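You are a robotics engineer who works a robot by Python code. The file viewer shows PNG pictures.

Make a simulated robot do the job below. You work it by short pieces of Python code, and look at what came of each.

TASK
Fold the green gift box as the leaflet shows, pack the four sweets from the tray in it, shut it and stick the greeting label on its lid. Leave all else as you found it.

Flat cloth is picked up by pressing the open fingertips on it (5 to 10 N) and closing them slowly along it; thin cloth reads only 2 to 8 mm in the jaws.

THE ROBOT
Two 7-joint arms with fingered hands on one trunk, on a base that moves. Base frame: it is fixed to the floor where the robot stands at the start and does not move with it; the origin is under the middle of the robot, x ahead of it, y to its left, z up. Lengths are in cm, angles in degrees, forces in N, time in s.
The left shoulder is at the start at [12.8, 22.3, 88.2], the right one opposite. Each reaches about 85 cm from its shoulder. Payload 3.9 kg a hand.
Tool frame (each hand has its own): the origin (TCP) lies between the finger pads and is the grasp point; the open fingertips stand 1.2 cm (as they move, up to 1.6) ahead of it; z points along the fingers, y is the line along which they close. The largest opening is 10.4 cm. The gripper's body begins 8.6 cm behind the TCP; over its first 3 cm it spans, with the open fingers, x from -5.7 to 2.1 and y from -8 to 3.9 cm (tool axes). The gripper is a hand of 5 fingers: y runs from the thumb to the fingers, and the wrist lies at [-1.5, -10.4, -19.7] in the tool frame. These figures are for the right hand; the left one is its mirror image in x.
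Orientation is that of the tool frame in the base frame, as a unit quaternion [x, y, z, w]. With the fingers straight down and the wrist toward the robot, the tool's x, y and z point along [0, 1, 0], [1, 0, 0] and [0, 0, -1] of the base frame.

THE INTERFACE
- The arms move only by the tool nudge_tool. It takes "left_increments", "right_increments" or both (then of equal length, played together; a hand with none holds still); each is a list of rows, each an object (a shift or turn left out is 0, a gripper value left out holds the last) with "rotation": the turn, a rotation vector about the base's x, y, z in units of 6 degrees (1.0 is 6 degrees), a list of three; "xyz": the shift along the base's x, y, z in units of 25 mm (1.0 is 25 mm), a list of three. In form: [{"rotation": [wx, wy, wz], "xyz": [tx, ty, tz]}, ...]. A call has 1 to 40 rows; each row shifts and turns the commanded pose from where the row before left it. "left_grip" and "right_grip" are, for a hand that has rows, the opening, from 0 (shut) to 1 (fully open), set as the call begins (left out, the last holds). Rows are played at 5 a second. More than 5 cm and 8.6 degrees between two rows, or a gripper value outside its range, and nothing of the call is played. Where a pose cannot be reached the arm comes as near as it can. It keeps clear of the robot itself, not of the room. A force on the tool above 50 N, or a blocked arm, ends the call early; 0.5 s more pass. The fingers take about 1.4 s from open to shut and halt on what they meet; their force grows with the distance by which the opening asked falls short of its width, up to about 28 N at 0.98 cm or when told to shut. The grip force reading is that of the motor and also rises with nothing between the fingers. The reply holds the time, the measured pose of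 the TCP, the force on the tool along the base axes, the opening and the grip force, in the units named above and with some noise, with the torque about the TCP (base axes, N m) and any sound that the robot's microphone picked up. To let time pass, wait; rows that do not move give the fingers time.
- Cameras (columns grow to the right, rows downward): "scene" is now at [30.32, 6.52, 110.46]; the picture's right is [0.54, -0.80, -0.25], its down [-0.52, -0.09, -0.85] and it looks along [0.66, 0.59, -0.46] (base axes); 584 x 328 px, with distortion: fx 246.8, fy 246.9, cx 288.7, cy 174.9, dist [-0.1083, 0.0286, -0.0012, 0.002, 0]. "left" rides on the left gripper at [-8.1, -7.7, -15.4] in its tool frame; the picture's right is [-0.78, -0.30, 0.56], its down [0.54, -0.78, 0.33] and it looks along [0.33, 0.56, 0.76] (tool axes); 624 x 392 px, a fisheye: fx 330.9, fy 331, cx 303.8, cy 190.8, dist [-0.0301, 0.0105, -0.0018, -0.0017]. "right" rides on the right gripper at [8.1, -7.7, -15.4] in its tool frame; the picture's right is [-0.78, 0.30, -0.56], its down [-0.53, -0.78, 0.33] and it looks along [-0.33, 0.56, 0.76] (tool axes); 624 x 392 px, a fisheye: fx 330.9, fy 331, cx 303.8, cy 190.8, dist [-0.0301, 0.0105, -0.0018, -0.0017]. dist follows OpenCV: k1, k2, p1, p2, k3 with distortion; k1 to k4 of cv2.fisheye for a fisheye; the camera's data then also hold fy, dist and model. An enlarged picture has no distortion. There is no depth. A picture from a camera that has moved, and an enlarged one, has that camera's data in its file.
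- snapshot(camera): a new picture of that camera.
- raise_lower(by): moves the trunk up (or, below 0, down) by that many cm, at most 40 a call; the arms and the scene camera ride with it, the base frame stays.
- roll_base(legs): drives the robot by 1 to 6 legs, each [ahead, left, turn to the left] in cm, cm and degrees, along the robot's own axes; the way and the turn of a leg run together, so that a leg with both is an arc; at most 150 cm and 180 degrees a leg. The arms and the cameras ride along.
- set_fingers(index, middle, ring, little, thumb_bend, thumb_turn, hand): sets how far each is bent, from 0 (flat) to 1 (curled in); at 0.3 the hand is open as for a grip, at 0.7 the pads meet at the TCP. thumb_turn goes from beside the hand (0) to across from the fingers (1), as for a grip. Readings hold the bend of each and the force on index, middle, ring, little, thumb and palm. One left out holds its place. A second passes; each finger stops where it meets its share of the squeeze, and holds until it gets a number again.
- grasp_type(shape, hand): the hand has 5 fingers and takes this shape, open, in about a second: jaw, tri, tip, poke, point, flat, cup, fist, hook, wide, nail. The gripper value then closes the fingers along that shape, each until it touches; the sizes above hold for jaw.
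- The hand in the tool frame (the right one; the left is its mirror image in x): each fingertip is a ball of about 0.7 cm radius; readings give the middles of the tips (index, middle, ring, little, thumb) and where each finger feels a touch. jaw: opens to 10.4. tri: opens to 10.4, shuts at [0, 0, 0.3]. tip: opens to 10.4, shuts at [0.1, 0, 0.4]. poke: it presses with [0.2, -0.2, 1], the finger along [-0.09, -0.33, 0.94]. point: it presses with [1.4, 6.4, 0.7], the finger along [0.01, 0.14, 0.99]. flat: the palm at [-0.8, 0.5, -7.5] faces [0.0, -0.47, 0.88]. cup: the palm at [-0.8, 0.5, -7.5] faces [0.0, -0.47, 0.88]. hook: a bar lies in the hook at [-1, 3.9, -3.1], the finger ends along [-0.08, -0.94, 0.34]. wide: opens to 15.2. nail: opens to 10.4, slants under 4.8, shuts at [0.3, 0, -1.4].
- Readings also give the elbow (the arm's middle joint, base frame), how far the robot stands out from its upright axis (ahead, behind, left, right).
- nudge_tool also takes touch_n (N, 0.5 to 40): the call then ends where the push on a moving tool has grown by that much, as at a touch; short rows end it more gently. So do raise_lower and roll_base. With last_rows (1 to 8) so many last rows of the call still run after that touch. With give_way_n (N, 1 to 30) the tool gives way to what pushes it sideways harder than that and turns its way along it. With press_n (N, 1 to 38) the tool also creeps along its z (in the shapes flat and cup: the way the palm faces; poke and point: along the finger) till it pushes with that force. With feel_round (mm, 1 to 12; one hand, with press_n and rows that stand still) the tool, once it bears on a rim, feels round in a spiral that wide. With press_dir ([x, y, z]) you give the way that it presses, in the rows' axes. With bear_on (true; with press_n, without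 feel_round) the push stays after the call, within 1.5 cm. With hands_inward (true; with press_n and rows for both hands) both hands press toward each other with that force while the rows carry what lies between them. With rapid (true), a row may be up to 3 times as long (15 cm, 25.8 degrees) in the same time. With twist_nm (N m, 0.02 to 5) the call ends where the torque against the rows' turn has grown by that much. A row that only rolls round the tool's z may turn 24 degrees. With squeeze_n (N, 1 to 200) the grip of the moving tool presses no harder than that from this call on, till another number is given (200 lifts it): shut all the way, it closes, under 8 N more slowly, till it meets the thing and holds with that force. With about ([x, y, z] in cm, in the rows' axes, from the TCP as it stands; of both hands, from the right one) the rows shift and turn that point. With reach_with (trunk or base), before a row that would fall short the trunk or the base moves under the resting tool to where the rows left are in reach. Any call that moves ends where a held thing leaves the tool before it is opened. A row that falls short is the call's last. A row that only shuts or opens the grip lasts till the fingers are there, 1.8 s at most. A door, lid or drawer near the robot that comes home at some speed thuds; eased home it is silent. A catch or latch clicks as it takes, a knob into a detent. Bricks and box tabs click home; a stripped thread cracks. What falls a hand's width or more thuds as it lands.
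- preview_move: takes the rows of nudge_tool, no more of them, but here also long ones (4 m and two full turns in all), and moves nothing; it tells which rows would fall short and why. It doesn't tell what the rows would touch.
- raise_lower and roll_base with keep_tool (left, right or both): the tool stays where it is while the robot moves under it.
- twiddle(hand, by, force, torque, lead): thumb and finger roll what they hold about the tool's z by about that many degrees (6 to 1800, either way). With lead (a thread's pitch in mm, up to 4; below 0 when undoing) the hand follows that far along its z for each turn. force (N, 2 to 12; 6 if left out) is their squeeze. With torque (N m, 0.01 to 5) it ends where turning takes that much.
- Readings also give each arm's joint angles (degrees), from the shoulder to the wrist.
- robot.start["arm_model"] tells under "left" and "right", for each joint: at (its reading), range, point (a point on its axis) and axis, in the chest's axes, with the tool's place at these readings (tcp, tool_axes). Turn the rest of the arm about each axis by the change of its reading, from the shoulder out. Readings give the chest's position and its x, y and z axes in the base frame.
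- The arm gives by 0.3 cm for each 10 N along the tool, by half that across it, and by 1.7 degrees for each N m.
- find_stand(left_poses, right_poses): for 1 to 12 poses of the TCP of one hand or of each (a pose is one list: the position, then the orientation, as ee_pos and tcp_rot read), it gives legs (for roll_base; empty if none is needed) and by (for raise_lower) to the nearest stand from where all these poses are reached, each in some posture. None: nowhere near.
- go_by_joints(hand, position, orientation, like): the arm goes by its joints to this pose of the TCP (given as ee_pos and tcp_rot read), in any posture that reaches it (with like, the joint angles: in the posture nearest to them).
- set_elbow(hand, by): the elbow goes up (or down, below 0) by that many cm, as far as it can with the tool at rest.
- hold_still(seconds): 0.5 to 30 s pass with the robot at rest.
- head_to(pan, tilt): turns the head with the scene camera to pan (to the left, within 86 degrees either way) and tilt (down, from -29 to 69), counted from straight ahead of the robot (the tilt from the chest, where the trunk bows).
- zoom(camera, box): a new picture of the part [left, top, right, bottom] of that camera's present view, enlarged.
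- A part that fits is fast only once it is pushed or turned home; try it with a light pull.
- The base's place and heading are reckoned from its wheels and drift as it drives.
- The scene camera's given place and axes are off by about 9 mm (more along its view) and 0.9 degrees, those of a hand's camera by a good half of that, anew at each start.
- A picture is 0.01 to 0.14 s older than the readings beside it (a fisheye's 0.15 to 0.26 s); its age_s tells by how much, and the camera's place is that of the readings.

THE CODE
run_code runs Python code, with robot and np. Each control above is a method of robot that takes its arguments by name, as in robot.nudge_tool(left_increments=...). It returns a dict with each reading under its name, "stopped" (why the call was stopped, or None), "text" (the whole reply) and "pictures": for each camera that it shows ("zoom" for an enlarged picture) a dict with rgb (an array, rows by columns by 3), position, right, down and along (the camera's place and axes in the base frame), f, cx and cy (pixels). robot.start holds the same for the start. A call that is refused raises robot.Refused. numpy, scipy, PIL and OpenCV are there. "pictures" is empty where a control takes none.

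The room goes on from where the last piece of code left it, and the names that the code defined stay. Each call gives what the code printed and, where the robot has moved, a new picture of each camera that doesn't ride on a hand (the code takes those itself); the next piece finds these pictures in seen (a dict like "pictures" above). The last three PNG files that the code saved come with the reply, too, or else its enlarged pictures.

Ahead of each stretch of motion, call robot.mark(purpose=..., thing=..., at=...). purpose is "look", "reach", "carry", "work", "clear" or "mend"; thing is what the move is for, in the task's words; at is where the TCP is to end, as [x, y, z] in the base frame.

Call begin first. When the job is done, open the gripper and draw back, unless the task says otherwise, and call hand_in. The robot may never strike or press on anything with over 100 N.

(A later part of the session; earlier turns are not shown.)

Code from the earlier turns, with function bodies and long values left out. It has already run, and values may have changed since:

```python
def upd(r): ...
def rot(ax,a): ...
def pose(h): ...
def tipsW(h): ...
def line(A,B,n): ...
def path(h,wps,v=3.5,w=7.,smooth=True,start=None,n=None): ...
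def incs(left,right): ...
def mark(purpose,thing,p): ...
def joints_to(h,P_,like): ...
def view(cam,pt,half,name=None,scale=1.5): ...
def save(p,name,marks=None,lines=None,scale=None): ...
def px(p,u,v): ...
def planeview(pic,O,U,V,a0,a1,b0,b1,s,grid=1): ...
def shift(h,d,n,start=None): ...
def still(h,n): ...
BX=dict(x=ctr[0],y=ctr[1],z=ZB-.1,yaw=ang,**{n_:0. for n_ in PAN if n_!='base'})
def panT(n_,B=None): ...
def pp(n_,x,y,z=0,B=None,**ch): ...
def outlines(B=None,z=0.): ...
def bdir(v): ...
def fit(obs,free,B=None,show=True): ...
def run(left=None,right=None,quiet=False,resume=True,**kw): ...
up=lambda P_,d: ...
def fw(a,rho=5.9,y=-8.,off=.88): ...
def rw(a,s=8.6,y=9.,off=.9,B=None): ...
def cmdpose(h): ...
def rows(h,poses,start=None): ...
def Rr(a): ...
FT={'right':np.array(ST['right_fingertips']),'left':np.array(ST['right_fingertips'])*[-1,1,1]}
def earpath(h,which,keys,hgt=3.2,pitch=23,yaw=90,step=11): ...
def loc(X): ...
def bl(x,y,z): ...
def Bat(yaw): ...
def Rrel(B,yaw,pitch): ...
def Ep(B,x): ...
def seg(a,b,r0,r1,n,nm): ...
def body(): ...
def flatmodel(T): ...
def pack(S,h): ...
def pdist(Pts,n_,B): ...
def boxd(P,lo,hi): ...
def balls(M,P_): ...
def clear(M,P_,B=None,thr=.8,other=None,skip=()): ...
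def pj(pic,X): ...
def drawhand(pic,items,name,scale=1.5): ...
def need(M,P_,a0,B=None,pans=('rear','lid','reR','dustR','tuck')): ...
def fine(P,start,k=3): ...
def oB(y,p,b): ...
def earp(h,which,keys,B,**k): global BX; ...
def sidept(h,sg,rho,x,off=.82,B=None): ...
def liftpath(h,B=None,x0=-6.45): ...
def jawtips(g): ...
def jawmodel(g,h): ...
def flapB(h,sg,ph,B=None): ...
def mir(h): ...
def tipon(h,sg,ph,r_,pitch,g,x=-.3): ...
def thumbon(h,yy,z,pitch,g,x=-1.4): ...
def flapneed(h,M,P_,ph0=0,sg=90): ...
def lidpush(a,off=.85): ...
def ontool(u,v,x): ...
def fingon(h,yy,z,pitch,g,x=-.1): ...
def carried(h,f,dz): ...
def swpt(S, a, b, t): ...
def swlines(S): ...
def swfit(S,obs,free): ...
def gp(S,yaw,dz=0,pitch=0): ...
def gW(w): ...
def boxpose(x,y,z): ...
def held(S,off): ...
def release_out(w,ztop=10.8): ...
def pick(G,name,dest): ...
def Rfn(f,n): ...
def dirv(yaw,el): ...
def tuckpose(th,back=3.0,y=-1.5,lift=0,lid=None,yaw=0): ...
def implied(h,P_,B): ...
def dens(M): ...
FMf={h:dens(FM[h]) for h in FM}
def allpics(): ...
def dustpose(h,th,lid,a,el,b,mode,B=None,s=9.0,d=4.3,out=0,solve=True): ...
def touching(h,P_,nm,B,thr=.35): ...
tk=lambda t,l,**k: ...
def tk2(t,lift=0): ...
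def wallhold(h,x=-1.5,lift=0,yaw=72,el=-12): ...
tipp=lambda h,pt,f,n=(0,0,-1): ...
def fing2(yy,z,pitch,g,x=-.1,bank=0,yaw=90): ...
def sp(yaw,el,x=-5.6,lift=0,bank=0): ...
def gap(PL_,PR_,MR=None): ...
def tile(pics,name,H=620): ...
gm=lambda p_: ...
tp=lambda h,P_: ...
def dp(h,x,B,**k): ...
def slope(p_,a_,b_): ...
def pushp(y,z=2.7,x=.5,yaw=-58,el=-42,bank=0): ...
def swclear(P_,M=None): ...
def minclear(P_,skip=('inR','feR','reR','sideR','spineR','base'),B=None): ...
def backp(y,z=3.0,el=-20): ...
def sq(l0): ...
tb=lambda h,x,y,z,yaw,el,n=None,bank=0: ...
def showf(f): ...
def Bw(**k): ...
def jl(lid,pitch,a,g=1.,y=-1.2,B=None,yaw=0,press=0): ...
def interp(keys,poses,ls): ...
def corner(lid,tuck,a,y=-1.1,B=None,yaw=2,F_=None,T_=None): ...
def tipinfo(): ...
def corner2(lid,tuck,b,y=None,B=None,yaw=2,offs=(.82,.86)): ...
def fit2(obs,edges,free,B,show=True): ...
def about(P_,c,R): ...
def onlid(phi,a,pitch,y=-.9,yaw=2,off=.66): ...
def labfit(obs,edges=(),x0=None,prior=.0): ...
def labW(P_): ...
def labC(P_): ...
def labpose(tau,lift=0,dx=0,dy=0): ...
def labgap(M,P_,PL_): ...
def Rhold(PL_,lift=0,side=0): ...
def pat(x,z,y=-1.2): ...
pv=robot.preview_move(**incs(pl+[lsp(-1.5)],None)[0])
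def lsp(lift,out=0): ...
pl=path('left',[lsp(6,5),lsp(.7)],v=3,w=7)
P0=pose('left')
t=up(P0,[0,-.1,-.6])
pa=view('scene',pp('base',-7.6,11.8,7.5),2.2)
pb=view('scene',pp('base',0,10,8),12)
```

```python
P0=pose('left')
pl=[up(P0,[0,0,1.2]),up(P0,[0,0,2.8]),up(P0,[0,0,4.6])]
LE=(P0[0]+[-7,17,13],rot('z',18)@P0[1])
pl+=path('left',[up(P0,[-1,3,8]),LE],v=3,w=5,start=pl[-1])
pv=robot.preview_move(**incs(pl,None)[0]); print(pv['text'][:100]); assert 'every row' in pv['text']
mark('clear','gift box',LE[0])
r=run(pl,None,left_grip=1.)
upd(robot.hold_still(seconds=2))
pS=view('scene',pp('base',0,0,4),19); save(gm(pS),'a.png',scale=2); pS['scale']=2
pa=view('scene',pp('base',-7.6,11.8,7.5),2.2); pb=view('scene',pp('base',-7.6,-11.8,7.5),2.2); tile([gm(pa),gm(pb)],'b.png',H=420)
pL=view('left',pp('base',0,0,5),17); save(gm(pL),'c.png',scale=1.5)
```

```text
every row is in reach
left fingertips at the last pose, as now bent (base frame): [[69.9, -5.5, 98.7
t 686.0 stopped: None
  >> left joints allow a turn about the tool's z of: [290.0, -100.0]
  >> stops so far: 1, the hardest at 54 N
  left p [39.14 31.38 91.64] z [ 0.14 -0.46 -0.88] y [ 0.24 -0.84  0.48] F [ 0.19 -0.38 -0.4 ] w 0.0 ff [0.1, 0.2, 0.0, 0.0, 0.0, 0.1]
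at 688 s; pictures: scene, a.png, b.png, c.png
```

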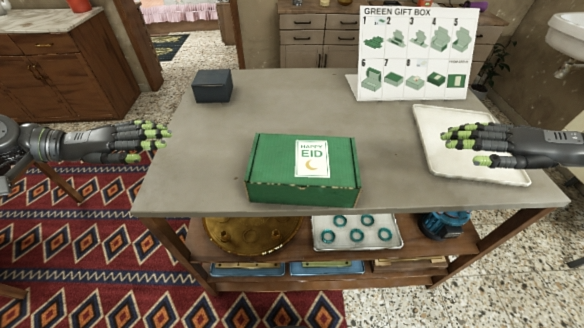

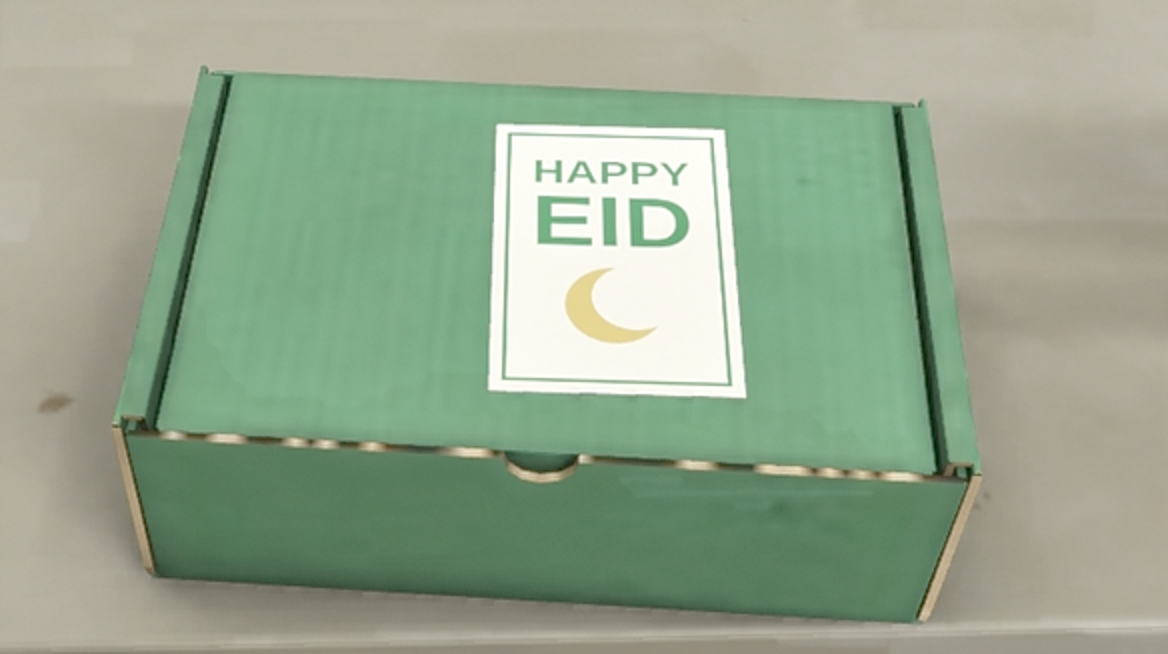

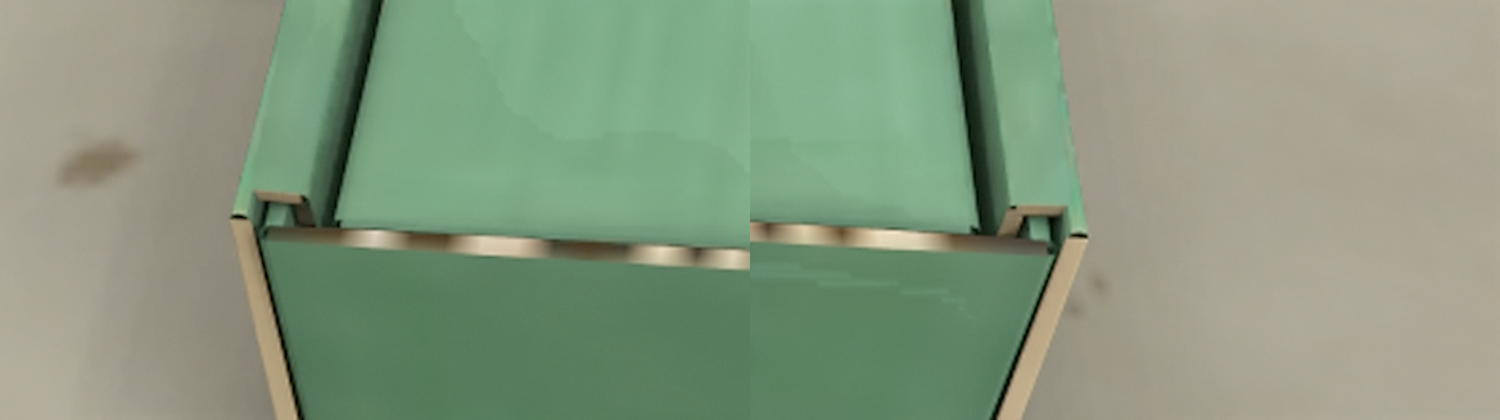

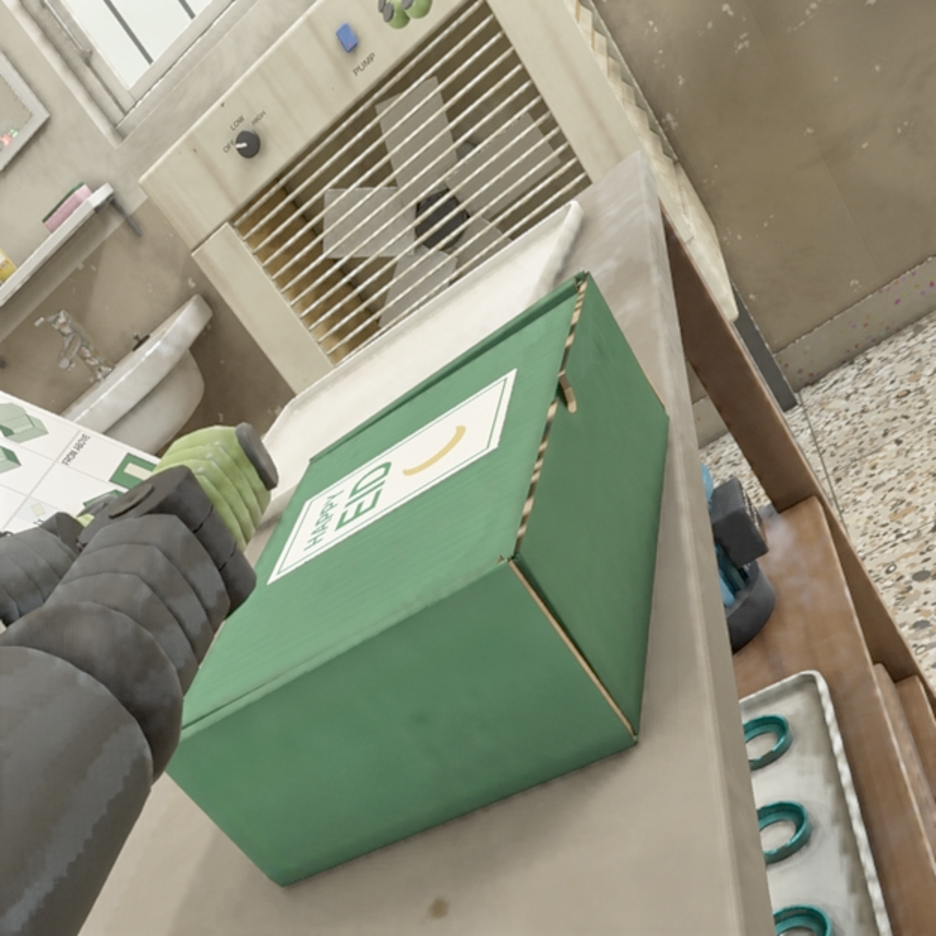

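Request:
hand_in()

```text
Handed in.
```

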